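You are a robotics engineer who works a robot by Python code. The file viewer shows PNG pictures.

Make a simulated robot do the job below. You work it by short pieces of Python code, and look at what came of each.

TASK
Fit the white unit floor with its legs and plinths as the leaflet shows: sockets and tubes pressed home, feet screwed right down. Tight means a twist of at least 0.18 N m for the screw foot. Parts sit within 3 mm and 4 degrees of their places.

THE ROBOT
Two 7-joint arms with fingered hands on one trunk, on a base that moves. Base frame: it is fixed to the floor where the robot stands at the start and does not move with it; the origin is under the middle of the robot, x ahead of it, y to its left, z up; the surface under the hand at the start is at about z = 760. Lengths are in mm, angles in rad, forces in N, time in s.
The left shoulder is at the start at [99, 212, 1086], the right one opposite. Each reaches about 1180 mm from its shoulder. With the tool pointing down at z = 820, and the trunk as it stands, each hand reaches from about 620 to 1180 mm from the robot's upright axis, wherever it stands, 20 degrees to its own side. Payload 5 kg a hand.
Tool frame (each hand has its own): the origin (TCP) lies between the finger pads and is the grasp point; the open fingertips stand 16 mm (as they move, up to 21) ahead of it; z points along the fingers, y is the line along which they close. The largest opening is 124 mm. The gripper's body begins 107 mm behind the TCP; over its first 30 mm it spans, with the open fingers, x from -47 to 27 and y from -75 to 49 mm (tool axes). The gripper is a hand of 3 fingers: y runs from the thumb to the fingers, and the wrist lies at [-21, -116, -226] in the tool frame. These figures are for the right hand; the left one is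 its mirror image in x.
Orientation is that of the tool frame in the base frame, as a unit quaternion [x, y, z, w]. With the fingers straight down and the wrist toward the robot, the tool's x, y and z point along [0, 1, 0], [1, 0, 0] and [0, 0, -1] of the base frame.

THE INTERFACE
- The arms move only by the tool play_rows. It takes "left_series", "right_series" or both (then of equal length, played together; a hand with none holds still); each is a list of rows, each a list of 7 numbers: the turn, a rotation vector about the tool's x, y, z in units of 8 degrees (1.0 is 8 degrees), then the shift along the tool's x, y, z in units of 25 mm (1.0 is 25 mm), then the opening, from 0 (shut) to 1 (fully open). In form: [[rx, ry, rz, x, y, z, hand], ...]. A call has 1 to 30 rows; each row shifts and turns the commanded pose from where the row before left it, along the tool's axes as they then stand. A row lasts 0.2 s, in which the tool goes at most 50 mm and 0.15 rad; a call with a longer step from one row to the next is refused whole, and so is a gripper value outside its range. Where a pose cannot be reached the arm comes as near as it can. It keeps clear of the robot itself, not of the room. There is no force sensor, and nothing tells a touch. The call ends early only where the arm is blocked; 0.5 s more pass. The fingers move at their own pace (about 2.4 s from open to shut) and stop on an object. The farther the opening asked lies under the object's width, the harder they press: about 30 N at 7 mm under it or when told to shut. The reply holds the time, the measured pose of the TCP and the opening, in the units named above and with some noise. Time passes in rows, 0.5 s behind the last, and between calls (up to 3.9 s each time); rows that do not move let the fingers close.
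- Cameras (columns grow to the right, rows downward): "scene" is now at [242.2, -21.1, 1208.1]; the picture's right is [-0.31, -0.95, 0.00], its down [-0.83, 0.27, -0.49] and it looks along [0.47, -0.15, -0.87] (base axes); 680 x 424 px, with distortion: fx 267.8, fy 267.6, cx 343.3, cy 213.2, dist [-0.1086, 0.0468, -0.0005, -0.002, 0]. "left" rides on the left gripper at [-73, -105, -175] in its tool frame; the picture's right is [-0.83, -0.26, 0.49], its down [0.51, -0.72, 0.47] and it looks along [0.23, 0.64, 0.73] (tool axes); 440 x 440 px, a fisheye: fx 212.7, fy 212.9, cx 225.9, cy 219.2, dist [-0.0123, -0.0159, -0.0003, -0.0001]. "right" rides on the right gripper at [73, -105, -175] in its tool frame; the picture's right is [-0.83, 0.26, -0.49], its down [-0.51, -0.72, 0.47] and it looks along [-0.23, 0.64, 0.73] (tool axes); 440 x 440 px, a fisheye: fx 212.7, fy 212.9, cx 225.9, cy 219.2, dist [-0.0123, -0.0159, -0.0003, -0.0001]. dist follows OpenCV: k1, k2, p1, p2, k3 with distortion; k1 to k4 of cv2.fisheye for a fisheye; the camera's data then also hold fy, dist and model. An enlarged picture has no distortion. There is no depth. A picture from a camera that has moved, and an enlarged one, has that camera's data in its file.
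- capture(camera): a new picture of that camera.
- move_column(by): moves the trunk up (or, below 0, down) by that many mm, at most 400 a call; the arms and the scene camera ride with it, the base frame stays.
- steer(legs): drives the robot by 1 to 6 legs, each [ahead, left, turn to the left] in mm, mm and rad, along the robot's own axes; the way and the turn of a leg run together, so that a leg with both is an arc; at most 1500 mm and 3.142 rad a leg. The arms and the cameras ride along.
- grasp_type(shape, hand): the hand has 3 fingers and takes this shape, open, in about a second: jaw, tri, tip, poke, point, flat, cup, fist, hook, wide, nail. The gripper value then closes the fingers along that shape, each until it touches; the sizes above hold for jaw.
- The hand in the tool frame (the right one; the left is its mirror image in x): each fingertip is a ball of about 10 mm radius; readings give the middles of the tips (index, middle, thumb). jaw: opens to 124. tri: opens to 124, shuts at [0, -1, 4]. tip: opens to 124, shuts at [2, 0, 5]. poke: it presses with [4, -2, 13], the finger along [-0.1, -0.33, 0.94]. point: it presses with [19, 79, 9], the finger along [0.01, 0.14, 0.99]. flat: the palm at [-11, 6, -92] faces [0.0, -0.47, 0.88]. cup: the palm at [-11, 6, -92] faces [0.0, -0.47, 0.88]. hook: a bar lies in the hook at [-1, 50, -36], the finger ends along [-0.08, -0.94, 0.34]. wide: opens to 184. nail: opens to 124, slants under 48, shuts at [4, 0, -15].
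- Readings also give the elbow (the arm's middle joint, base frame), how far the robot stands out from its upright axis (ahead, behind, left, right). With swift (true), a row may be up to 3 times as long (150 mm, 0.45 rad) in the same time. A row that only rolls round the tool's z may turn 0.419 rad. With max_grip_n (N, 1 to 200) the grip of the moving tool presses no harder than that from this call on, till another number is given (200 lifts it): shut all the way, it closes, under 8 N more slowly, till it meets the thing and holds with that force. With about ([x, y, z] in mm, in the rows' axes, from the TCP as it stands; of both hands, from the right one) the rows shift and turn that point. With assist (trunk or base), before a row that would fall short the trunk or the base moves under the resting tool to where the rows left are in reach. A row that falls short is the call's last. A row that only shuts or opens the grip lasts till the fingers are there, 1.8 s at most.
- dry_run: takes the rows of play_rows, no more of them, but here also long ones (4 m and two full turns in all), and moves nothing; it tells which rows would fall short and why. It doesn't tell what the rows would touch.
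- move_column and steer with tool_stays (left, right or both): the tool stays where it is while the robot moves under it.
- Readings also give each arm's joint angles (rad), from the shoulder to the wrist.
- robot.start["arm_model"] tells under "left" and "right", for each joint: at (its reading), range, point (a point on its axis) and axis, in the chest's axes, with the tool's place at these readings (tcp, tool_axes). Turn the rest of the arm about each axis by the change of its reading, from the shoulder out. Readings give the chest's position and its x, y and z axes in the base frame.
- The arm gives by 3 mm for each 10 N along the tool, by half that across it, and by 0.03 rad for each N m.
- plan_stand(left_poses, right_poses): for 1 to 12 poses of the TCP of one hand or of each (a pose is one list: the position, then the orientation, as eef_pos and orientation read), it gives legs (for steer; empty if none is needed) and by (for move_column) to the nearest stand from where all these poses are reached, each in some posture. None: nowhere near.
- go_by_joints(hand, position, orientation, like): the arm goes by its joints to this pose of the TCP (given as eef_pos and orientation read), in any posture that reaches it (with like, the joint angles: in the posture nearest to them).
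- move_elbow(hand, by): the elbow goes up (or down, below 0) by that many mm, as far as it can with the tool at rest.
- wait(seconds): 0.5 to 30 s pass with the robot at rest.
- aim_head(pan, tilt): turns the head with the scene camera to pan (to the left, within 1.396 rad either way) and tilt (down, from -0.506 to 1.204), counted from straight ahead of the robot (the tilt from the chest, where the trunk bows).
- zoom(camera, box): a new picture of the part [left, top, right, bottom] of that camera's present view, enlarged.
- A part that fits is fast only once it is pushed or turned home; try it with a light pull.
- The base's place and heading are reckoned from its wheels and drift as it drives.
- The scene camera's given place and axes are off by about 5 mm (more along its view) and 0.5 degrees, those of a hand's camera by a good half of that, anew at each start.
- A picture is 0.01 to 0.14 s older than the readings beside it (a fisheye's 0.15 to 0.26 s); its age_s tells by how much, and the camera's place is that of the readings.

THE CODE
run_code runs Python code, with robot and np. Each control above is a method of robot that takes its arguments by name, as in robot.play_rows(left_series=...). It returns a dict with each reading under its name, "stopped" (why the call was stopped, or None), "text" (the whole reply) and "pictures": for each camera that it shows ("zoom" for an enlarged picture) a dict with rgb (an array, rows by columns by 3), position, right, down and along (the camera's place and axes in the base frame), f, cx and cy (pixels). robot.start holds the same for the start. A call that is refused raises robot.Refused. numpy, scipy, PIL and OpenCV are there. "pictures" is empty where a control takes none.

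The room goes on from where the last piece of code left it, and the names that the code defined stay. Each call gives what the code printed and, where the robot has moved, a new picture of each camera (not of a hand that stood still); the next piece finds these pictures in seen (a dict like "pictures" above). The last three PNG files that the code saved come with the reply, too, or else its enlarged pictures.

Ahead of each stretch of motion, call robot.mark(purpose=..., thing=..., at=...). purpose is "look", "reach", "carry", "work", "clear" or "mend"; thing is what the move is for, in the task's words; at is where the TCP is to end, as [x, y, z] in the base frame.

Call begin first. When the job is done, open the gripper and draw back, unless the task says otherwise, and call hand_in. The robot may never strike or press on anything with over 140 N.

Request:
begin()

```text
The code runs in /workdir/runs/start0.
clock: 0.0
left_eef_pos: [717.7, -0.2, 1100.1]
left_orientation: [0.707, 0.708, 0.0, 0.0]
left_width: 123.8
left_shape: jaw
left_fingertips: [[-8.8, 71.1, 4.0], [16.8, 70.8, 5.1], [-0.1, -72.2, 1.2]]
left_joint angles: [2.124, 0.421, -0.927, 1.918, 1.0, -2.011, 1.148]
left_elbow: [546.8, 379.6, 1073.5]
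right_eef_pos: [575.4, -595.0, 1090.9]
right_orientation: [0.707, 0.707, 0.0, 0.0]
right_width: 123.7
right_shape: jaw
right_fingertips: [[8.9, 70.8, 3.5], [-16.2, 72.3, 5.5], [-0.4, -72.0, 1.5]]
right_joint angles: [0.794, 2.56, -0.555, 1.916, -0.34, 0.529, 2.672]
right_elbow: [64.3, -488.7, 1474.8]
trunk travel left (down, up): [-275.0, 288.0]
robot x, y, heading: [0.8, 7.0, -0.0]
stands out: [812.0, 297.0, 470.0, 692.0]
chest position: [82.9, -0.5, 1097.3]
chest axes: [[0.8074, 0.0, -0.59], [0.0, 1.0, 0.0], [0.59, 0.0, 0.8074]]
head pan, tilt: [-0.318, 1.056]
at 0 s; pictures: scene, right, left
```

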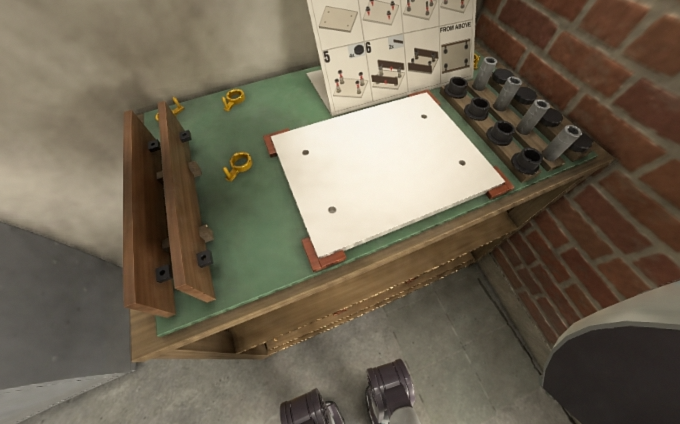

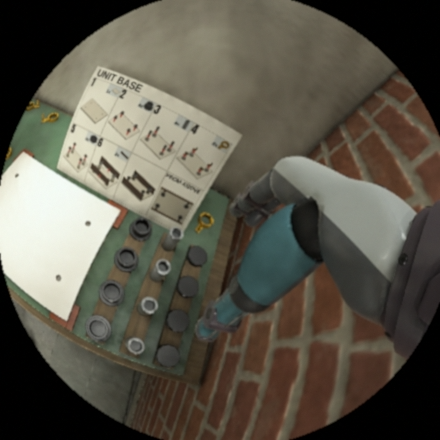

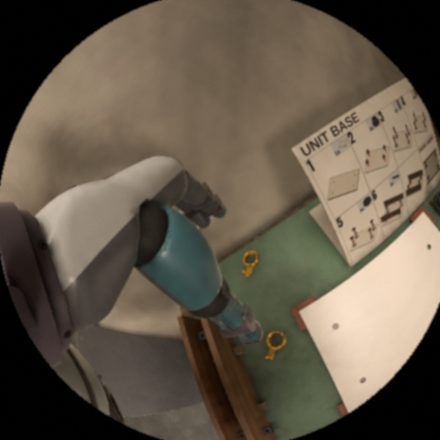

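```python
import numpy as np, json
from PIL import Image
print(robot.start.keys())
for k,v in robot.start['pictures'].items():
    print(k,{a:(b if a!='rgb' else b.shape) for a,b in v.items()})
print(robot.start['arm_model'])
print(robot.start['text'])
r=robot.zoom(camera='right',box=[50,55,250,255])
r=robot.zoom(camera='scene',box=[300,0,490,120])
r=robot.zoom(camera='left',box=[285,75,440,275])
```

```text
dict_keys(['stopped', 'text', 'clock', 'left_eef_pos', 'left_orientation', 'left_width', 'left_shape', 'left_fingertips', 'left_joint angles', 'left_elbow', 'right_eef_pos', 'right_orientation', 'right_width', 'right_shape', 'right_fingertips', 'right_joint angles', 'right_elbow', 'trunk travel left (down, up)', 'robot x, y, heading', 'stands out', 'chest position', 'chest axes', 'head pan, tilt', 'pictures', 'arm_model'])
scene {'position': array([ 242.2,  -21.1, 1208.1]), 'right': array([-0.312 , -0.9501,  0.    ]), 'down': array([-0.8273,  0.2717, -0.4917]), 'along': array([ 0.4672, -0.1534, -0.8707]), 'f': 267.8, 'cx': 343.3, 'cy': 213.2, 'fy': 267.6, 'dist': array([-0.1086,  0.0468, -0.0005, -0.002 ,  0.    ]), 'model': 'radial', 'age_s': 0.031, 'rgb': (424, 680, 3)}
right {'position': array([ 471.5, -520.4, 1266.5]), 'right': array([ 0.261 , -0.8299,  0.4931]), 'down': array([-0.7222, -0.5068, -0.4707]), 'along': array([ 0.6405, -0.2332, -0.7316]), 'f': 212.7, 'cx': 225.9, 'cy': 219.2, 'fy': 212.9, 'dist': array([-0.0123, -0.0159, -0.0003, -0.0001]), 'model': 'fisheye', 'age_s': 0.174, 'rgb': (440, 440, 3)}
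left {'position': array([ 610.9,  -71.8, 1276.6]), 'right': array([-0.2617, -0.8304, -0.4918]), 'down': array([-0.7221,  0.5066, -0.4711]), 'along': array([ 0.6403,  0.2319, -0.7323]), 'f': 212.7, 'cx': 225.9, 'cy': 219.2, 'fy': 212.9, 'dist': array([-0.0123, -0.0159, -0.0003, -0.0001]), 'model': 'fisheye', 'age_s': 0.189, 'rgb': (440, 440, 3)}
{'left': {'at': [2.12441, 0.42115, -0.9266, 1.91759, 1.00077, -2.0101, 1.14755], 'range': [[-1.15192, 2.96706], [-0.40143, 2.56563], [-2.56563, 2.56563], [0.03491, 2.51327], [-2.86234, 2.86234], [-2.00713, 2.00713], [-3.00197, 3.00197]], 'point': [[20.0, 127.9, 0.0], [20.0, 211.7, 0.0], [131.4, 270.4, 68.9], [390.0, 381.1, 254.1], [373.5, 269.4, 346.3], [283.6, 21.6, 490.1], [336.2, 21.6, 474.2]], 'axis': [[0.0, -1.0, 0.0], [-0.5258, 0.0, 0.8506], [-0.7763, -0.4088, -0.4799], [0.6293, -0.548, -0.551], [0.2993, 0.8252, -0.479], [-0.2642, -0.4107, -0.8727], [-0.9571, -0.0001, 0.2898]], 'slides': [False, False, False, False, False, False, False], 'tcp': [510.1, 0.3, 376.4], 'tool_axes': [[-0.0001, 1.0, 0.0], [0.8074, 0.0, 0.59], [0.59, 0.0001, -0.8074]]}, 'right': {'at': [0.7943, 2.56005, -0.55571, 1.9169, -0.34051, 0.52849, 2.67175], 'range': [[-1.15192, 2.96706], [-0.40143, 2.56563], [-2.56563, 2.56563], [0.03491, 2.51327], [-2.86234, 2.86234], [-2.00713, 2.00713], [-3.00197, 3.00197]], 'point': [[20.0, -128.0, 0.0], [20.0, -211.7, 0.0], [-65.6, -290.6, 84.0], [-236.4, -490.4, 294.6], [-111.5, -546.6, 344.8], [175.8, -615.2, 398.9], [228.4, -615.2, 383.0]], 'axis': [[0.0, -1.0, 0.0], [-0.7008, 0.0, -0.7134], [-0.5961, -0.5494, 0.5856], [0.0368, 0.7098, 0.7034], [0.9567, -0.2283, 0.1804], [0.1311, 0.8916, 0.4335], [0.9572, 0.0, -0.2895]], 'slides': [False, False, False, False, False, False, False], 'tcp': [402.3, -593.8, 285.2], 'tool_axes':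 [[0.0, 1.0, 0.0001], [0.8072, -0.0001, 0.5903], [0.5903, 0.0001, -0.8072]]}}
clock: 0.0
left_eef_pos: [717.7, -0.2, 1100.1]
left_orientation: [0.707, 0.708, 0.0, 0.0]
left_width: 123.8
left_shape: jaw
left_fingertips: [[-8.8, 71.1, 4.0], [16.8, 70.8, 5.1], [-0.1, -72.2, 1.2]]
left_joint angles: [2.124, 0.421, -0.927, 1.918, 1.0, -2.011, 1.148]
left_elbow: [546.8, 379.6, 1073.5]
right_eef_pos: [575.4, -595.0, 1090.9]
right_orientation: [0.707, 0.707, 0.0, 0.0]
right_width: 123.7
right_shape: jaw
right_fingertips: [[8.9, 70.8, 3.5], [-16.2, 72.3, 5.5], [-0.4, -72.0, 1.5]]
right_joint angles: [0.794, 2.56, -0.555, 1.916, -0.34, 0.529, 2.672]
right_elbow: [64.3, -488.7, 1474.8]
trunk travel left (down, up): [-275.0, 288.0]
robot x, y, heading: [0.8, 7.0, -0.0]
stands out: [812.0, 297.0, 470.0, 692.0]
chest position: [82.9, -0.5, 1097.3]
chest axes: [[0.8074, 0.0, -0.59], [0.0, 1.0, 0.0], [0.59, 0.0, 0.8074]]
head pan, tilt: [-0.318, 1.056]
at 0 s; pictures: 002_zoom.png, 003_zoom.png, 004_zoom.png
```

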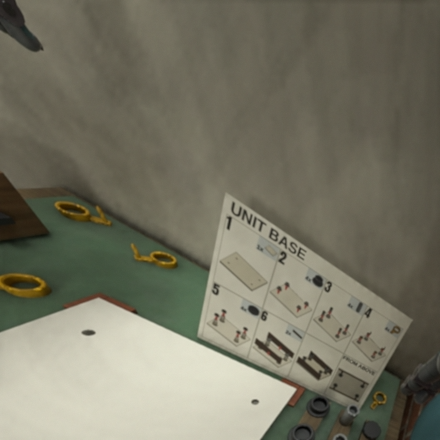

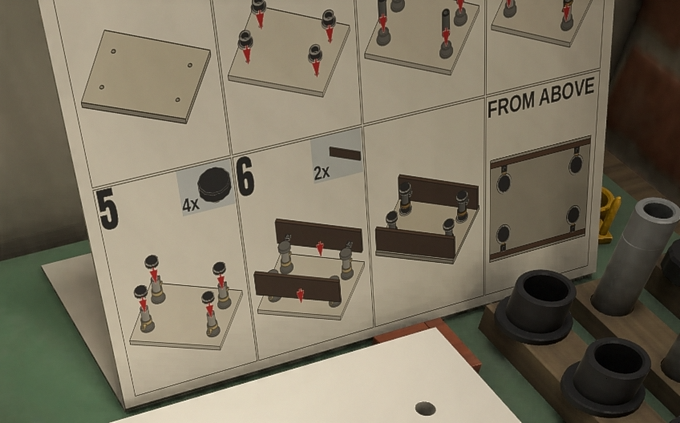

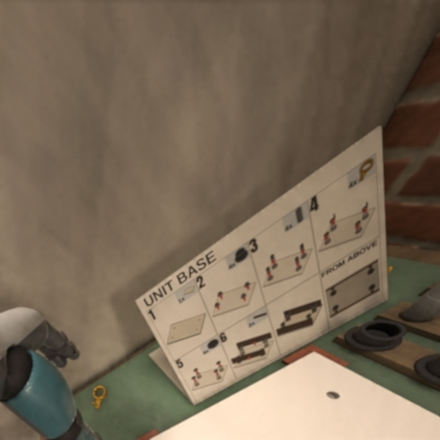

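```python
r=robot.zoom(camera='scene',box=[318,35,412,100])
r=robot.zoom(camera='scene',box=[395,10,490,85])
r=robot.zoom(camera='scene',box=[425,40,615,190])
print({a:(b if a!='rgb' else b.shape) for a,b in r['pictures']['zoom'].items()})
```

```text
{'position': array([ 242.2,  -21.1, 1208.1]), 'right': array([-0.312 , -0.9501,  0.    ]), 'down': array([-0.8273,  0.2717, -0.4917]), 'along': array([ 0.4672, -0.1534, -0.8707]), 'f': 702.4, 'cx': -151.5, 'cy': 484.9, 'age_s': 0.031, 'rgb': (423, 680, 3)}
at 0 s; pictures: 005_zoom.png, 006_zoom.png, 007_zoom.png
```

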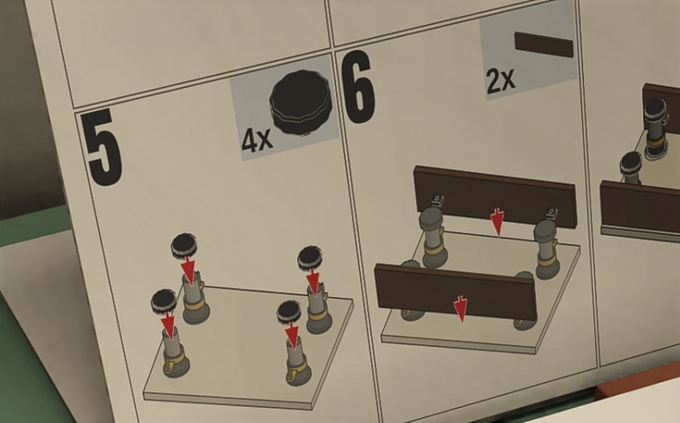

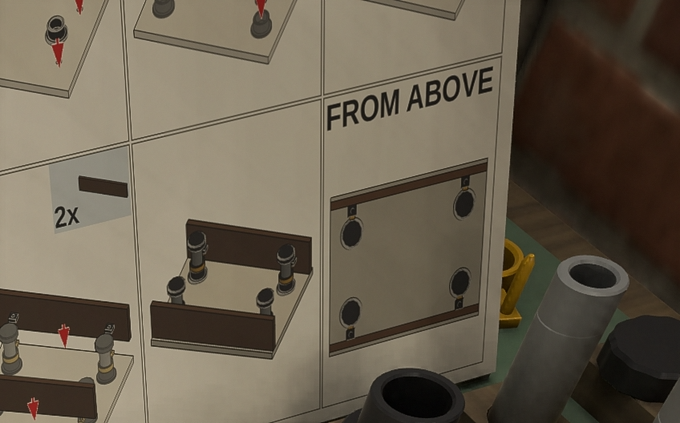

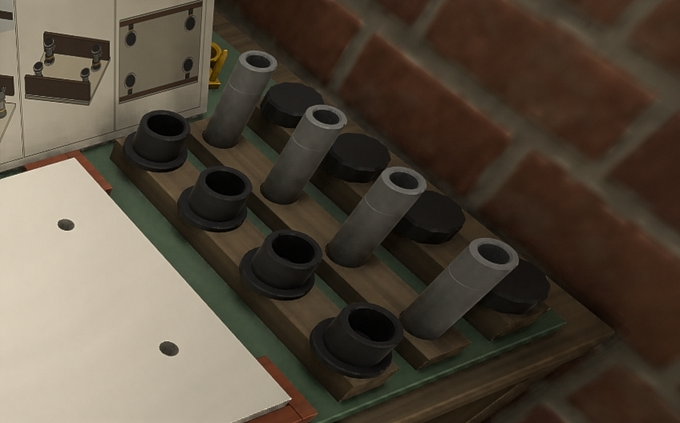

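```python
r=robot.zoom(camera='scene',box=[110,80,290,200])
r=robot.zoom(camera='scene',box=[110,200,290,330])
r=robot.zoom(camera='scene',box=[205,135,275,195])
```

```text
at 0 s; pictures: 008_zoom.png, 009_zoom.png, 010_zoom.png
```

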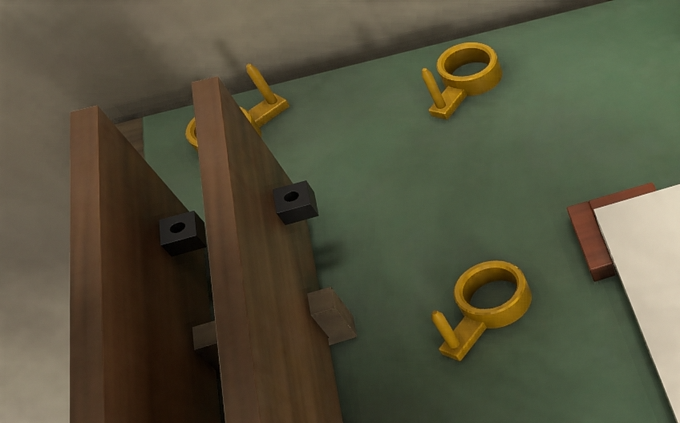

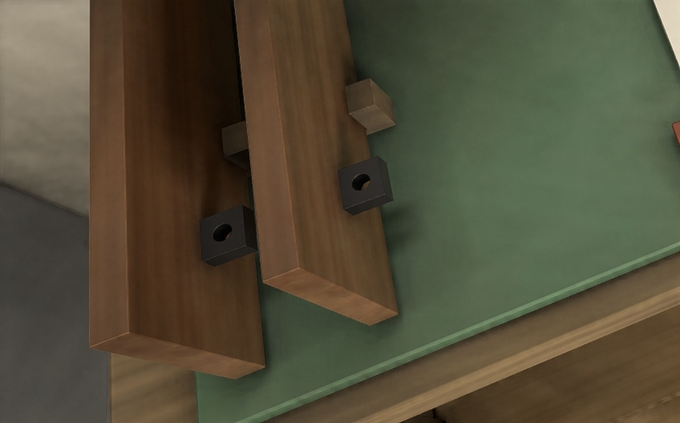

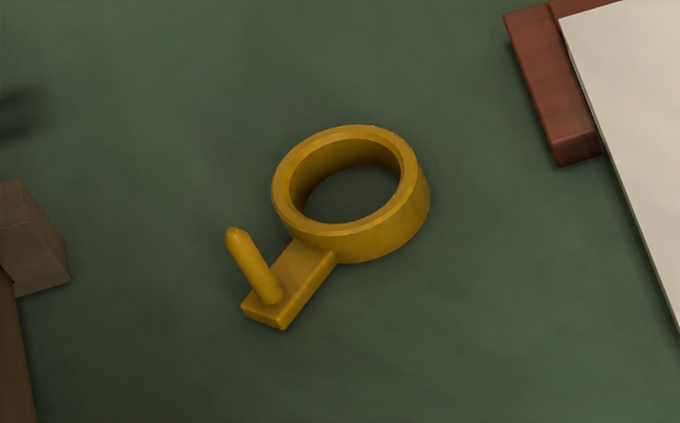

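```python
import cv2, pickle, os
from scipy.spatial.transform import Rotation as Rot
S0=robot.start['pictures']
def ray(p,u,v):
    u=np.atleast_1d(np.array(u,float));v=np.atleast_1d(np.array(v,float))
    fx=p['f'];fy=p.get('fy',fx)
    K=np.array([[fx,0,p['cx']],[0,fy,p['cy']],[0,0,1]])
    pts=np.stack([u,v],-1).reshape(-1,1,2)
    m=p.get('model')
    if m=='fisheye':
        n=cv2.fisheye.undistortPoints(pts,K,np.array(p['dist'],float)).reshape(-1,2)
    elif m=='radial':
        n=cv2.undistortPointsIter(pts,K,np.array(p['dist'],float),None,None,(cv2.TERM_CRITERIA_COUNT|cv2.TERM_CRITERIA_EPS,100,1e-10)).reshape(-1,2)
    else:
        n=np.stack([(u-p['cx'])/fx,(v-p['cy'])/fy],-1)
    d=n[:,:1]*np.array(p['right'])+n[:,1:]*np.array(p['down'])+np.array(p['along'])
    d/=np.linalg.norm(d,axis=1,keepdims=True)
    return d[0] if len(d)==1 else d
def onz(p,u,v,z):
    d=ray(p,u,v);o=np.array(p['position'],float)
    if d.ndim==1: return o+d*(z-o[2])/d[2]
    return o+d*((z-o[2])/d[:,2])[:,None]
def proj(p,X):
    X=np.atleast_2d(np.array(X,float))-np.array(p['position'])
    c=np.stack([X@np.array(p['right']),X@np.array(p['down']),X@np.array(p['along'])],-1)
    fx=p['f'];fy=p.get('fy',fx)
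    K=np.array([[fx,0,p['cx']],[0,fy,p['cy']],[0,0,1]])
    m=p.get('model')
    if m=='fisheye':
        r=np.hypot(c[:,0],c[:,1]);th=np.arctan2(r,c[:,2]);k=p['dist']
        td=th*(1+k[0]*th**2+k[1]*th**4+k[2]*th**6+k[3]*th**8)
        uv=np.stack([fx*td*c[:,0]/r+p['cx'],fy*td*c[:,1]/r+p['cy']],-1)
    elif m=='radial':
        uv=cv2.projectPoints(c.reshape(-1,1,3),np.zeros(3),np.zeros(3),K,np.array(p['dist'],float))[0].reshape(-1,2)
    else:
        uv=np.stack([fx*c[:,0]/c[:,2]+p['cx'],fy*c[:,1]/c[:,2]+p['cy']],-1)
    return uv[0] if len(uv)==1 else uv
def tri(obs):
    A=np.zeros((3,3));b=np.zeros(3)
    for p,u,v in obs:
        d=ray(p,u,v);M=np.eye(3)-np.outer(d,d);A+=M;b+=M@np.array(p['position'])
    X=np.linalg.solve(A,b)
    res=[float(np.linalg.norm(np.cross(X-np.array(p['position']),ray(p,u,v)))) for p,u,v in obs]
    return X,np.round(res,2)
np.set_printoptions(precision=2,suppress=True,linewidth=160)
p=S0['scene']
for n,(u,v),z in [('h1',(305,152),780),('h2',(332,210),780),('h3',(423.5,116.5),780),('h4',(462,162.5),780),
  ('c1',(271,136),780),('c2',(428,92),780),('c3',(506,182),780),('c4',(318,258),780),
  ('s1',(458,81),820),('s4',(531,155),820),('t1',(490,60),870),('t4',(573,130),870),('ring1',(241,159),775),('ring2',(236,94),775),('ring4',(476,60),775),
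  ('tab',(135,361),760),('tab',(613,158),760),('leaf',(332,114),762),('leaf',(473,76),762)]:
    print(n,onz(p,u,v,z))
# keep undistorted enlargements of the present view for measuring
def Z(cam,box):
    return robot.zoom(camera=cam,box=[float(b) for b in box])['pictures']['zoom']
A={}
for name,box in dict(h1=[275,130,335,175],h2=[302,188,362,233],h3=[395,95,455,140],h4=[432,140,492,185],
    s1=[430,55,510,115],s2=[450,75,530,135],s3=[475,100,555,160],s4=[500,120,590,185],ring2=[200,70,270,125],ring3=[135,80,205,135],
    plA=[110,90,220,190],plB=[115,225,235,325],cA=[290,225,360,280],cB=[465,160,535,210],cC=[250,115,310,165]).items():
    A[name]=Z('scene',box)
robot.mark(purpose='look',thing='leaflet',at=[717.7,-0.2,1100.1])
r=robot.aim_head(pan=-0.38,tilt=0.72)
print(r['text'])
```

```text
h1 [639.27 -65.9  780.  ]
h2 [484.88 -78.8  780.  ]
h3 [ 663.22 -360.27  780.  ]
h4 [ 510.53 -373.87  780.  ]
c1 [710.38  -5.12 780.  ]
c2 [ 744.35 -416.    780.  ]
c3 [ 437.39 -437.05  780.  ]
c4 [402.84 -29.05 780.  ]
s1 [ 716.06 -473.11  820.  ]
s4 [ 460.12 -491.28  820.  ]
t1 [ 706.42 -534.48  870.  ]
t4 [ 459.63 -554.59  870.  ]
ring1 [669.37  68.76 775.  ]
ring2 [898.81  55.72 775.  ]
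ring4 [ 848.04 -636.12  775.  ]
tab [334.27 284.12 760.  ]
tab [ 425.59 -750.73  760.  ]
leaf [ 756.97 -161.04  762.  ]
leaf [ 796.31 -597.51  762.  ]
clock: 1.2
left_eef_pos: [717.7, -0.3, 1100.1]
left_orientation: [0.707, 0.708, 0.0, 0.0]
left_width: 123.8
left_shape: jaw
left_fingertips: [[-8.8, 71.1, 4.0], [16.8, 70.8, 5.1], [-0.1, -72.2, 1.2]]
left_joint angles: [2.124, 0.421, -0.927, 1.918, 1.0, -2.011, 1.147]
left_elbow: [546.8, 379.6, 1073.5]
right_eef_pos: [575.4, -595.0, 1090.9]
right_orientation: [0.707, 0.707, 0.0, 0.0]
right_width: 123.7
right_shape: jaw
right_fingertips: [[8.9, 70.8, 3.5], [-16.2, 72.3, 5.5], [-0.4, -72.0, 1.5]]
right_joint angles: [0.794, 2.56, -0.555, 1.916, -0.34, 0.529, 2.672]
right_elbow: [64.3, -488.7, 1474.8]
trunk travel left (down, up): [-275.0, 288.0]
robot x, y, heading: [0.8, 7.0, -0.0]
stands out: [812.0, 297.0, 470.0, 692.0]
chest position: [82.9, -0.5, 1097.3]
chest axes: [[0.8074, 0.0, -0.59], [0.0, 1.0, 0.0], [0.59, 0.0, 0.8074]]
head pan, tilt: [-0.379, 0.723]
at 1 s; pictures: scene, 023_zoom.png, 024_zoom.png, 025_zoom.png
```

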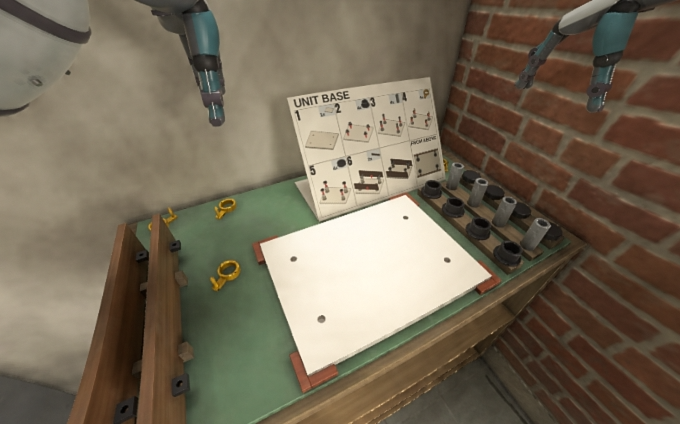

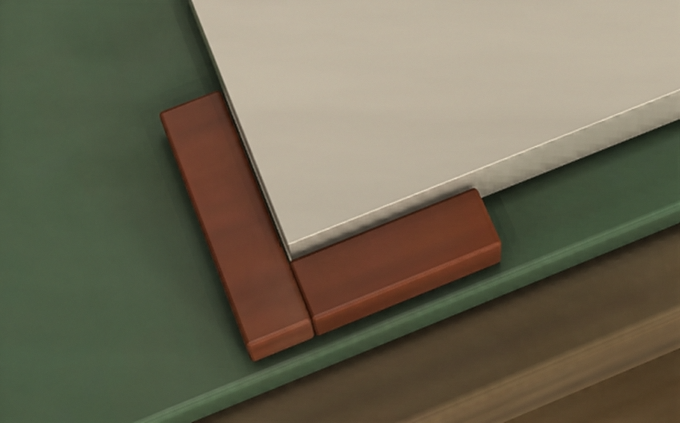

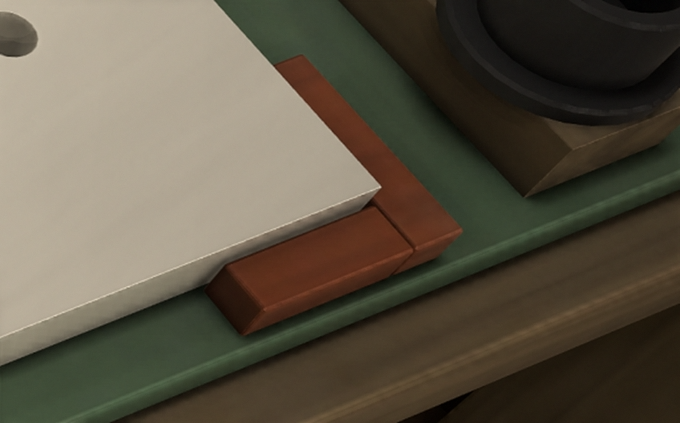

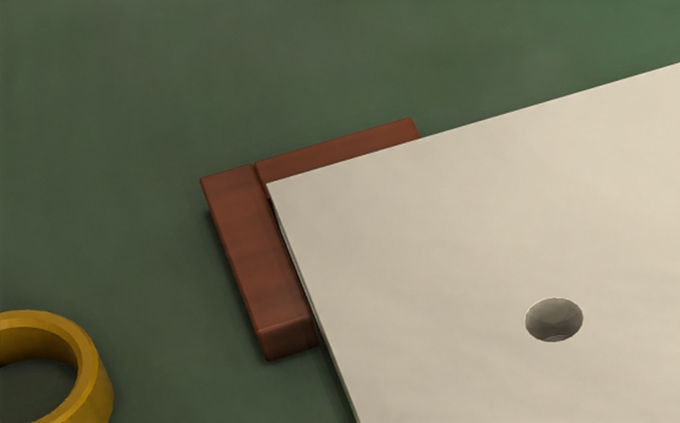

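```python
S1=dict(seen)
print({a:(b if a!='rgb' else b.shape) for a,b in seen['scene'].items()})
r=Z('scene',[285,85,375,160])
r=Z('scene',[365,80,440,145])
r=Z('scene',[400,85,440,135])
```

```text
{'position': array([ 258.4,  -32.1, 1234.2]), 'right': array([-0.37, -0.93,  0.  ]), 'down': array([-0.61,  0.24, -0.75]), 'along': array([ 0.7 , -0.28, -0.66]), 'f': 267.8, 'cx': 343.3, 'cy': 213.2, 'fy': 267.6, 'dist': array([-0.11,  0.05, -0.  , -0.  ,  0.  ]), 'model': 'radial', 'age_s': 0.046, 'rgb': (424, 680, 3)}
at 1 s; pictures: 028_zoom.png, 029_zoom.png, 030_zoom.png
```

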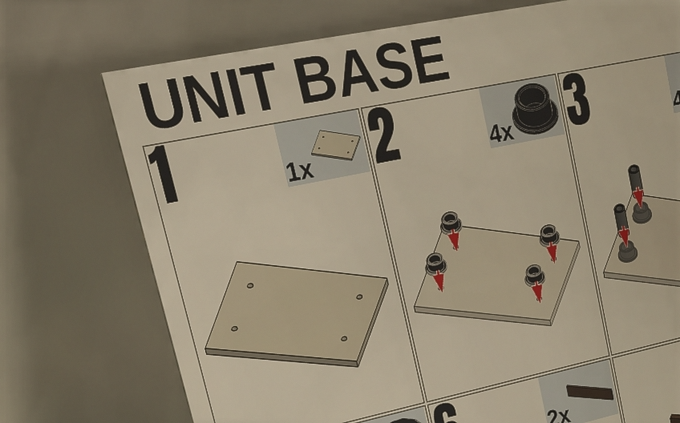

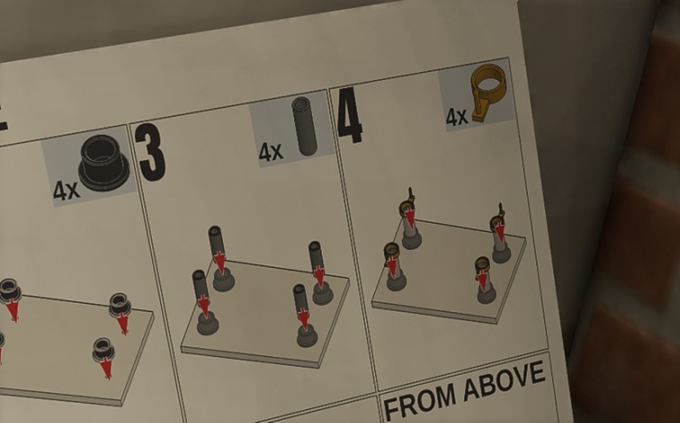

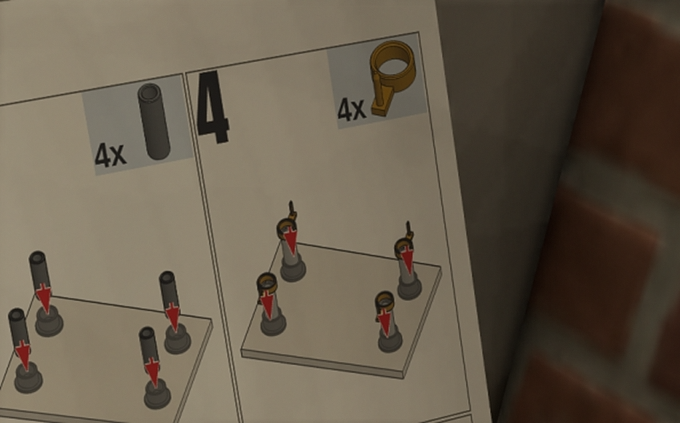

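```python
R0={}
R0['a']=Z('right',[70,200,230,380])
R0['b']=Z('right',[0,140,140,330])
R0['c']=Z('right',[170,195,240,265])
for k,p in R0.items(): print(k,p['f'],p['cx'],p['cy'],p['position'],p['along'])
```

```text
a 292.7 413.7 32.9 [ 471.5 -520.4 1266.5] [ 0.64 -0.23 -0.73]
b 102.6 219.8 219.8 [ 471.5 -520.4 1266.5] [ 0.64 -0.23 -0.73]
c 1289.5 352.8 150.7 [ 471.5 -520.4 1266.5] [ 0.64 -0.23 -0.73]
at 1 s; pictures: 031_zoom.png, 032_zoom.png, 033_zoom.png
```

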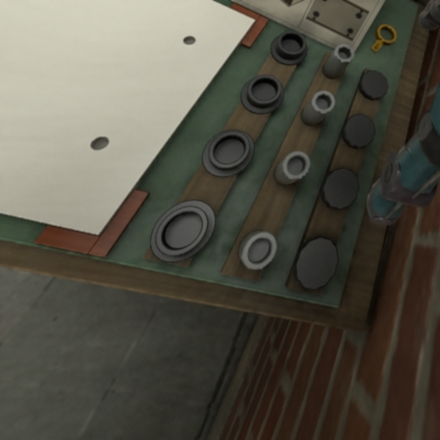

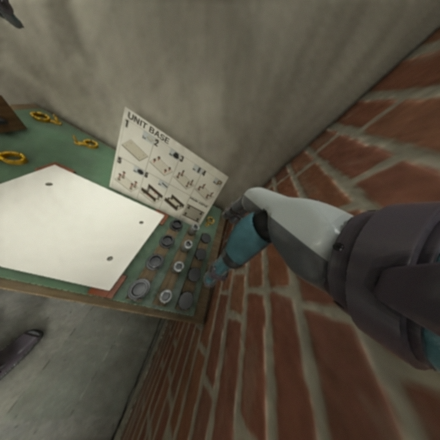

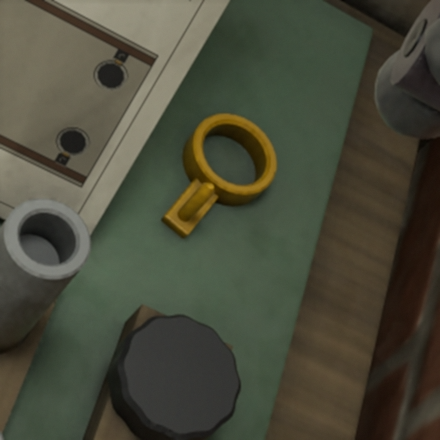

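```python
def ZX(cam,X,size,P=None):
    """enlargement round the 3D point X, size px wide"""
    p=(P or seen_all)[cam]
    u,v=proj(p,X)
    H,W=p['rgb'].shape[:2]
    w=size; h=size*H/W
    l=min(max(u-w/2,0),W-w); t=min(max(v-h/2,0),H-h)
    return Z(cam,[l,t,l+w,t+h])
seen_all={'scene':S1['scene'],'left':S0['left'],'right':S0['right']}
for nm,X in dict(h1=[639,-66,780],h2=[485,-79,780],h3=[663,-360,780],h4=[510,-374,780]).items():
    print(nm,[proj(seen_all[c],X) for c in ('scene','left','right')])
X,res=tri([(S0['scene'],423.5,116.5),(S0['right'],87.5,223.5),(S0['left'],429,246.5)]);print(X,res)
X,res=tri([(S0['scene'],462,162.5),(S0['right'],58.5,278)]);print(X,res)
X,res=tri([(S0['scene'],305,152),(S0['right'],17,175),(S0['left'],335.5,326.5)]);print(X,res)
X,res=tri([(S0['scene'],332,210),(S0['left'],362.5,380)]);print(X,res)
def ortho(p,c,z,half=60,res=0.25):
    n=int(2*half/res)
    g=(np.arange(n)+0.5)*res-half
    # picture up = +x, picture left = +y
    GX,GY=np.meshgrid(-g,-g,indexing='ij')
    P=np.stack([c[0]+GX.ravel(),c[1]+GY.ravel(),np.full(n*n,z)],-1)
    uv=proj(p,P).reshape(n,n,2).astype(np.float32)
    return cv2.remap(np.ascontiguousarray(p['rgb']),uv[...,0],uv[...,1],cv2.INTER_CUBIC)
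def save(name,imgs,cols=None):
    if not isinstance(imgs,list): imgs=[imgs]
    cols=cols or len(imgs)
    h=max(i.shape[0] for i in imgs);w=max(i.shape[1] for i in imgs)
    rows=(len(imgs)+cols-1)//cols
    out=np.zeros((rows*h,cols*w,3),np.uint8)
    for k,i in enumerate(imgs): out[(k//cols)*h:(k//cols)*h+i.shape[0],(k%cols)*w:(k%cols)*w+i.shape[1]]=i
    Image.fromarray(out).save(name)
Hs=dict(h1=[639,-66,780],h2=[485,-79,780],h3=[663,-360,780],h4=[510,-374,780])
B={}
ims=[]
for nm,X in Hs.items():
    for cam,sz in (('scene',70),('left',44),('right',44)):
        u,v=proj(seen_all[cam],X)
        if cam!='scene' and np.hypot(u-220,v-220)>222:
            ims.append(np.zeros((240,240,3),np.uint8));continue
        try:
            B[nm,cam]=ZX(cam,X,sz)
            ims.append(ortho(B[nm,cam],X,780,30))
        except Exception as e:
            print(nm,cam,e);ims.append(np.zeros((240,240,3),np.uint8))
    ims.append(ortho(A[nm],X,780,30))
save('o.png',ims,4)
```

```text
h1 [array([292.59, 259.02]), array([332.48, 318.77]), array([ 19.55, 175.15])]
h2 [array([320.66, 319.47]), array([361.22, 372.85]), array([ -9.59, 217.46])]
h3 [array([404.4, 218.1]), array([424.01, 240.44]), array([ 92.49, 223.09])]
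h4 [array([446.37, 260.45]), array([453.57, 286.36]), array([ 63.85, 277.83])]
[ 646.05 -352.5   795.25] [4.75 3.76 5.49]
[ 502.41 -365.54  790.6 ] [1.47 1.47]
[624.84 -66.09 793.33] [2.27 5.35 5.91]
[472.21 -76.   802.32] [0.21 0.21]
at 1 s; pictures: o.png
```

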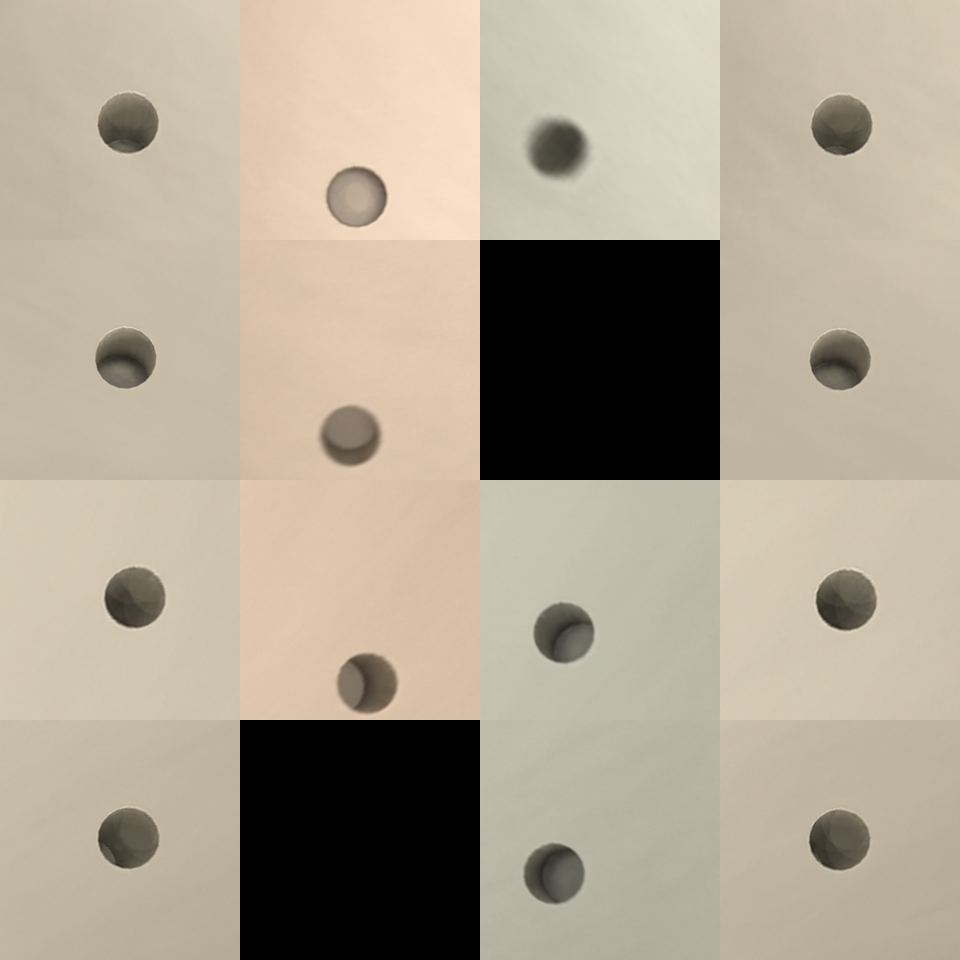

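```python
from scipy.optimize import least_squares
from scipy.ndimage import map_coordinates, gaussian_filter, gaussian_filter1d
def samp(p,P,img=None):
    uv=proj(p,P.reshape(-1,3))
    if img is None: img=p['rgb'].astype(float)
    out=np.stack([map_coordinates(img[...,k],[uv[:,1],uv[:,0]],order=1,mode='constant',cval=np.nan) for k in range(3)],-1)
    return out.reshape(P.shape[:-1]+(3,))
def fitcircle(p,c,z,r,search=(4,2,1),sign=0,arc=None,fixr=False,sm=0.25,tol=0.25):
    """horizontal circle at height z. sign>0: brighter outside"""
    img=gaussian_filter(p['rgb'].astype(float),(0.7,0.7,0))
    c=np.array(c[:2],float)
    th=np.linspace(0,2*np.pi,120,endpoint=False) if arc is None else np.radians(np.concatenate([np.arange(a,b,2.) for a,b in np.reshape(arc,(-1,2))]))
    D=np.stack([np.cos(th),np.sin(th)],-1)
    rng=np.random.default_rng(0)
    for s in search:
        t=np.arange(-s-1,s+1.001,0.05)
        XY=c+D[:,None,:]*(r+t)[None,:,None]
        P=np.concatenate([XY,np.full(XY.shape[:2]+(1,),z)],-1)
        V=np.log(samp(p,P,img)+12)
        G=gaussian_filter1d(V,sm/0.05,axis=1,order=1)
        g=np.linalg.norm(G,axis=-1) if sign==0 else sign*G.sum(-1)
        g=np.nan_to_num(g,nan=-1);g[:,np.abs(t)>s]=-1
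        i=g.argmax(1);w=g.max(1);ok=w>0.15*np.percentile(w,80)
        pts=(c+D*(r+t[i])[:,None])[ok]
        best=None
        for _ in range(300):
            q=pts[rng.choice(len(pts),3,replace=False)]
            try: sol=np.linalg.solve(np.c_[2*q,np.ones(3)],(q**2).sum(1))
            except: continue
            cc=sol[:2];rr=np.sqrt(max(sol[2]+cc@cc,0))
            if abs(rr-r)>(0.5 if fixr else max(1.0,s*0.6)): continue
            e=np.abs(np.linalg.norm(pts-cc,axis=1)-rr);sc=np.minimum(e,tol).sum()
            if best is None or sc<best[0]: best=(sc,cc,rr)
        if best is None: best=(0,c,r)
        f=(lambda x: np.linalg.norm(pts-x[:2],axis=1)-(r if fixr else x[2]))
        o=least_squares(f,np.r_[best[1],best[2]],loss='cauchy',f_scale=tol/2)
        c=o.x[:2]
        if not fixr: r=o.x[2]
        e=f(o.x);inl=np.abs(e)<tol
    return dict(c=np.r_[c,z],r=r,inl=inl.sum()/len(th),rms=float(np.sqrt((e[inl]**2).mean())) if inl.any() else 9,pts=pts[inl])
def drawc(p,fs,img=None,col=(255,0,0)):
    img=np.ascontiguousarray(p['rgb'].copy()) if img is None else img
    if isinstance(fs,dict): fs=[fs]
    for f in fs:
        th=np.linspace(0,2*np.pi,48,endpoint=False)
        uv=proj(p,f['c']+f['r']*np.stack([np.cos(th),np.sin(th),0*th],-1))
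        for u,v in uv:
            if 0<=u<img.shape[1]-1 and 0<=v<img.shape[0]-1: img[int(round(v)),int(round(u))]=col
    return img
def bright(im,g=0.6): return (255*(im/255.)**g).astype(np.uint8)
# rack views, rectified
RS1=[Z('scene',b) for b in ([410,150,500,210],[430,170,520,230],[455,190,545,250],[480,210,570,275])]
RR=[Z('right',b) for b in ([120,208,215,290],[115,205,185,275],[95,240,165,310],[78,275,148,345],[110,300,190,380],[140,265,215,340],[145,220,215,290])]
save('a.png',[bright(A[k]['rgb']) for k in ('s1','s2','s3','s4')],2)
save('b.png',[bright(p['rgb']) for p in RS1],2)
save('c.png',[bright(p['rgb']) for p in RR[1:]],3)
```

```text
at 1 s; pictures: a.png, b.png, c.png
```

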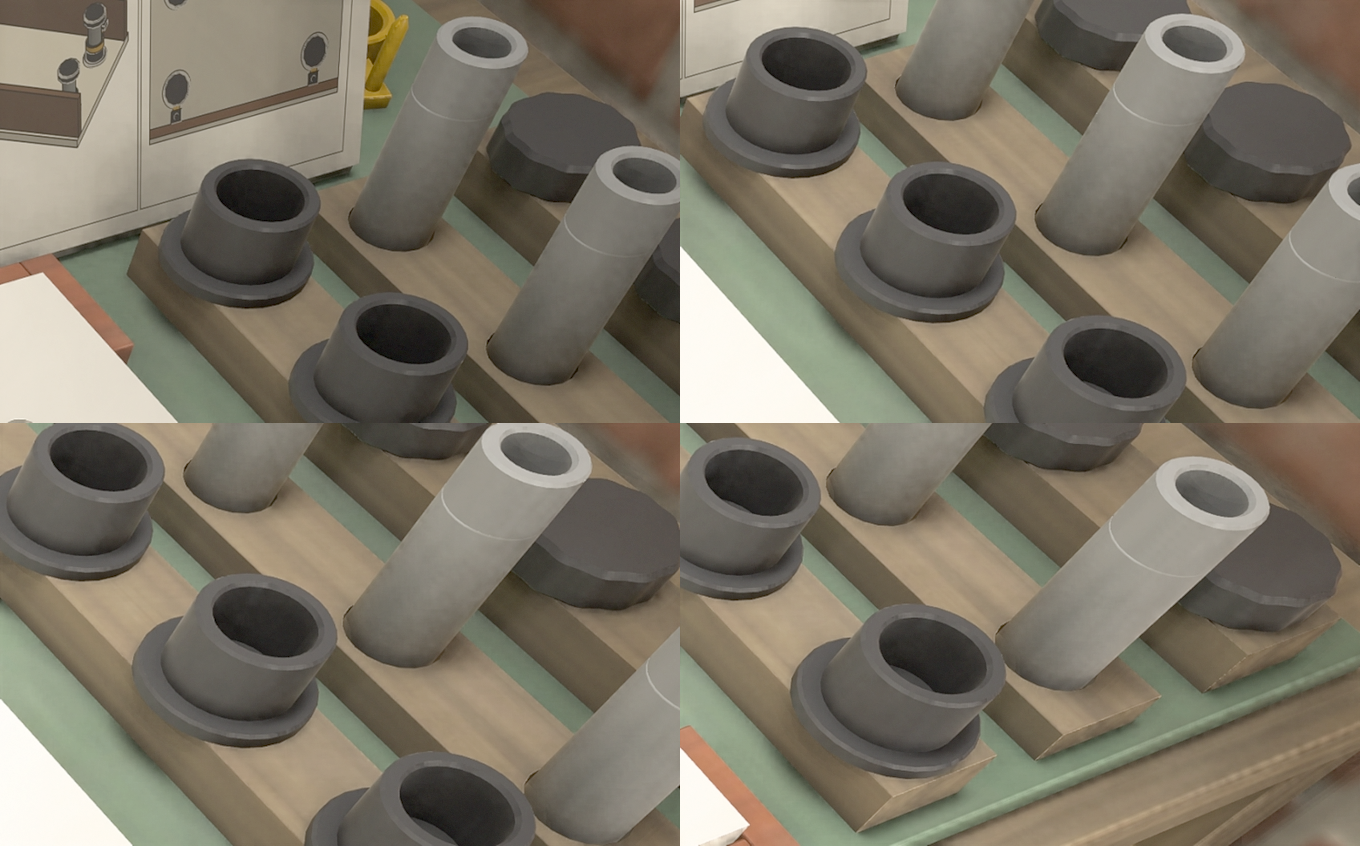

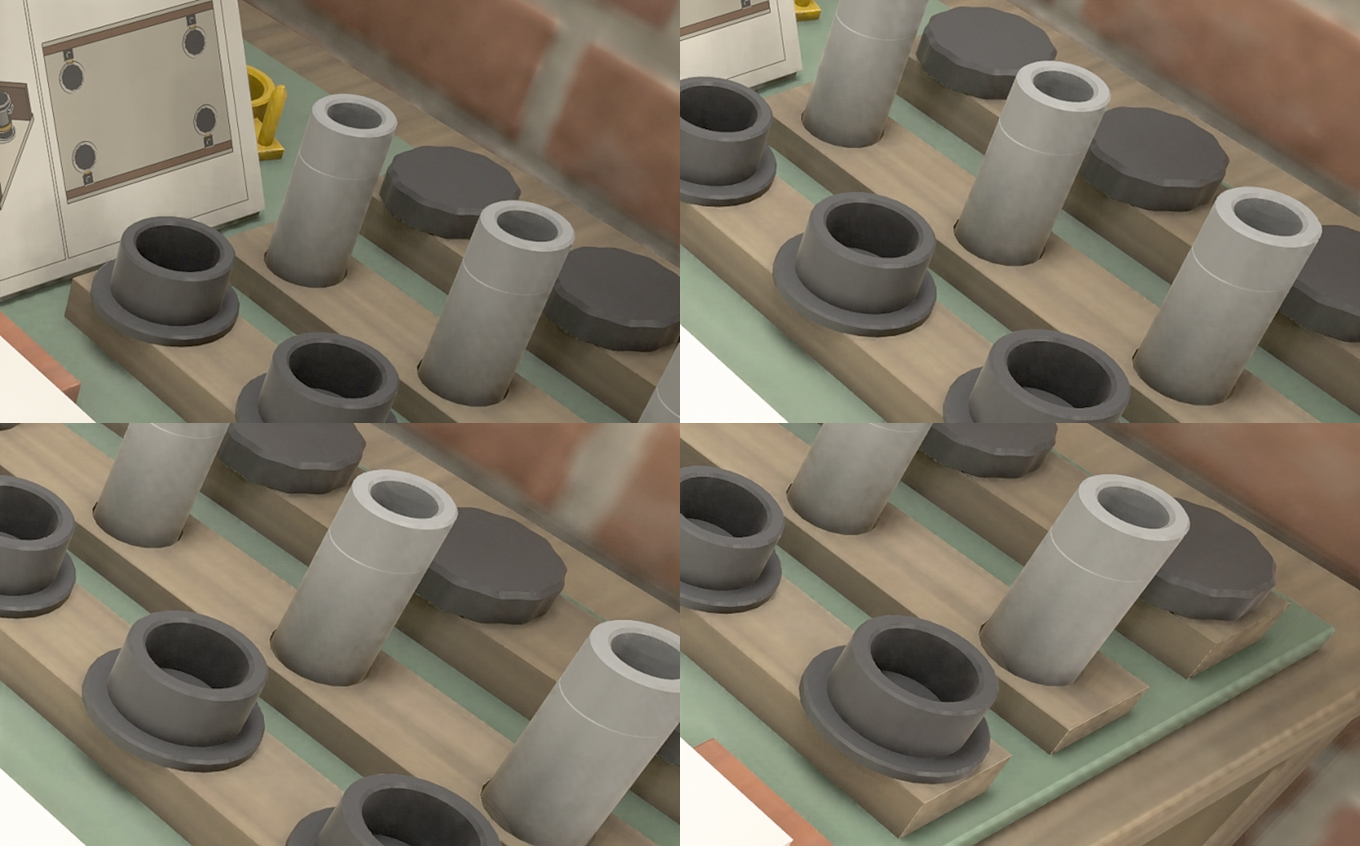

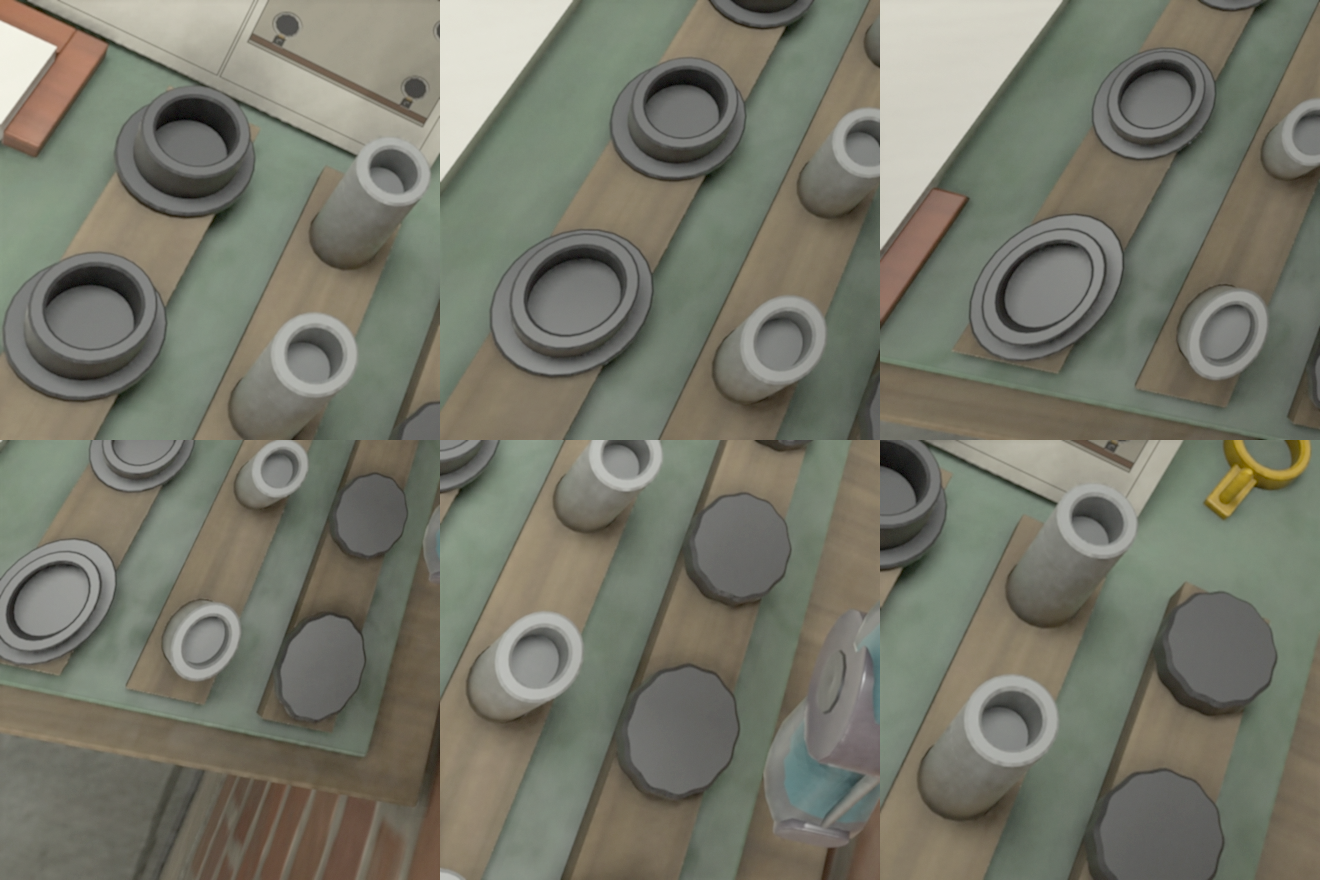

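```python
OBS=[]   # dict(cam,grp,stand,o,R,d,size,feat)
def camR(p):
    M=np.stack([p['right'],p['down'],p['along']],-1).astype(float)
    U,_,Vt=np.linalg.svd(M);return U@Vt
STAND=0
def addobs(p,cam,grp,feat,X,r=None,sig=1.0,stand=None):
    """X: a 3D point on the ray, as got with p's pose (p may be corrected or raw)"""
    raw=p.get('raw',p)
    d=camR(p).T@(np.array(X)-p['position']);rg=np.linalg.norm(d)
    OBS.append(dict(cam=cam,grp=grp,stand=STAND if stand is None else stand,o=np.array(raw['position'],float),R=camR(raw),d=d/rg,size=None if r is None else r/rg,feat=feat,sig=sig))
def circobs(p,cam,grp,feat,uv,z,r,sign=1,search=(2.5,1.2,0.8),verbose=True,**k):
    c=onz(p,uv[0],uv[1],z) if len(uv)==2 else uv
    f=fitcircle(p,c,z,r,search=search,sign=sign,**k)
    if verbose: print(cam,grp,feat,f['c'],'r %.2f inl %.2f rms %.2f'%(f['r'],f['inl'],f['rms']))
    if f['inl']>0.5: addobs(p,cam,grp,feat,f['c'],f['r'])
    return f
L=[(A['s1'],'scene','S0',dict(s1=(261,194),t1=(482,40))),(A['s2'],'scene','S0',dict(s2=(271,204),t2=(513,43))),
(A['s3'],'scene','S0',dict(s3=(262,198),t3=(536,31))),(A['s4'],'scene','S0',dict(s4=(252,231),t4=(532,70))),
(RS1[0],'scene','S1',dict(s1=(178,247),t1=(354,115))),(RS1[1],'scene','S1',dict(s2=(192,229),t2=(383,85))),
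(RS1[2],'scene','S1',dict(s3=(197,231),t3=(404,76))),(RS1[3],'scene','S1',dict(s4=(246,241),t4=(454,82))),
(RR[1],'right','R0',dict(s1=(196,134),s2=(90,305),t1=(393,171),t2=(314,353))),(RR[2],'right','R0',dict(s3=(135,291),t3=(344,338))),(RR[3],'right','R0',dict(s4=(168,286),t4=(348,332)))]
ims=[]
for p,cam,g,d in L:
    fs=[circobs(p,cam,g,k,uv,815 if k[0]=='s' else 870,16.5 if k[0]=='s' else 10.5) for k,uv in d.items()]
    ims.append(drawc(p,fs,bright(p['rgb'])))
off={('h1','scene'):(-0.6,-2),('h1','left'):(-19,1),('h1','right'):(-7,10.5),('h2','scene'):(0.6,-1.5),('h2','left'):(-19,2),('h3','scene'):(0.6,-3.7),('h3','left'):(-21,-1.7),('h3','right'):(-8,9),('h4','scene'):(0.5,-2),('h4','right'):(-8.3,11.5)}
for (nm,cam),o in off.items():
    circobs(B[nm,cam],cam,dict(scene='S1',left='L0',right='R0')[cam],nm,np.array(Hs[nm])+[o[0],o[1],0],780,7.5)
for nm in Hs: circobs(A[nm],'scene','S0',nm,np.array(Hs[nm]),780,7.5)
save('a.png',ims[:4],2);save('b.png',ims[8:],3)
```

```text
scene S0 s1 [ 718.71 -478.95  815.  ] r 16.14 inl 0.78 rms 0.11
scene S0 t1 [ 704.08 -534.02  870.  ] r 9.45 inl 0.68 rms 0.11
scene S0 s2 [ 632.91 -485.7   815.  ] r 16.15 inl 0.87 rms 0.11
scene S0 t2 [ 621.76 -540.19  870.  ] r 9.70 inl 0.68 rms 0.10
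scene S0 s3 [ 547.22 -492.48  815.  ] r 16.16 inl 0.96 rms 0.10
scene S0 t3 [ 539.78 -546.53  870.  ] r 9.81 inl 0.74 rms 0.08
scene S0 s4 [ 461.85 -499.18  815.  ] r 16.17 inl 0.99 rms 0.07
scene S0 t4 [ 458.16 -552.78  870.  ] r 9.79 inl 0.78 rms 0.08
scene S1 s1 [ 720.13 -482.09  815.  ] r 16.19 inl 0.80 rms 0.10
scene S1 t1 [ 707.69 -539.53  870.  ] r 9.68 inl 0.68 rms 0.13
scene S1 s2 [ 634.26 -488.96  815.  ] r 16.21 inl 0.92 rms 0.09
scene S1 t2 [ 625.25 -545.95  870.  ] r 9.78 inl 0.77 rms 0.12
scene S1 s3 [ 548.23 -495.68  815.  ] r 16.25 inl 1.00 rms 0.07
scene S1 t3 [ 542.58 -552.34  870.  ] r 9.90 inl 0.76 rms 0.08
scene S1 s4 [ 462.4  -502.36  815.  ] r 16.28 inl 0.97 rms 0.06
scene S1 t4 [ 460.3  -558.76  870.  ] r 9.88 inl 0.81 rms 0.10
right R0 s1 [ 712.49 -475.35  815.  ] r 16.69 inl 0.75 rms 0.12
right R0 s2 [ 627.63 -481.6   815.  ] r 17.59 inl 1.00 rms 0.06
right R0 t1 [ 709.74 -552.45  870.  ] r 10.05 inl 0.93 rms 0.10
right R0 t2 [ 626.97 -558.79  870.  ] r 10.27 inl 0.72 rms 0.09
right R0 s3 [ 541.49 -488.2   815.  ] r 17.56 inl 1.00 rms 0.05
right R0 t3 [ 544.1 -565.1  870. ] r 10.46 inl 0.68 rms 0.11
right R0 s4 [ 455.36 -494.79  815.  ] r 17.49 inl 1.00 rms 0.06
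right R0 t4 [ 461.38 -571.1   870.  ] r 10.52 inl 0.74 rms 0.12
scene S1 h1 [638.24 -68.04 780.  ] r 7.49 inl 1.00 rms 0.05
left L0 h1 [619.72 -65.12 780.  ] r 7.54 inl 1.00 rms 0.04
right R0 h1 [631.72 -55.43 780.  ] r 6.37 inl 0.40 rms 0.13
scene S1 h2 [485.42 -80.44 780.  ] r 7.50 inl 1.00 rms 0.05
left L0 h2 [466.1  -76.65 780.  ] r 7.30 inl 0.93 rms 0.09
scene S1 h3 [ 663.64 -363.79  780.  ] r 7.48 inl 1.00 rms 0.04
left L0 h3 [ 642.11 -361.77  780.  ] r 7.37 inl 1.00 rms 0.08
right R0 h3 [ 654.75 -351.02  780.  ] r 7.44 inl 1.00 rms 0.04
scene S1 h4 [ 510.42 -376.16  780.  ] r 7.50 inl 1.00 rms 0.05
right R0 h4 [ 501.53 -362.57  780.  ] r 7.42 inl 1.00 rms 0.06
scene S0 h1 [637.73 -66.46 780.  ] r 7.47 inl 1.00 rms 0.05
scene S0 h2 [484.99 -79.08 780.  ] r 7.48 inl 1.00 rms 0.05
scene S0 h3 [ 663.   -361.62  780.  ] r 7.45 inl 1.00 rms 0.05
scene S0 h4 [ 510.   -373.94  780.  ] r 7.47 inl 1.00 rms 0.05
at 1 s; pictures: a.png, b.png
```

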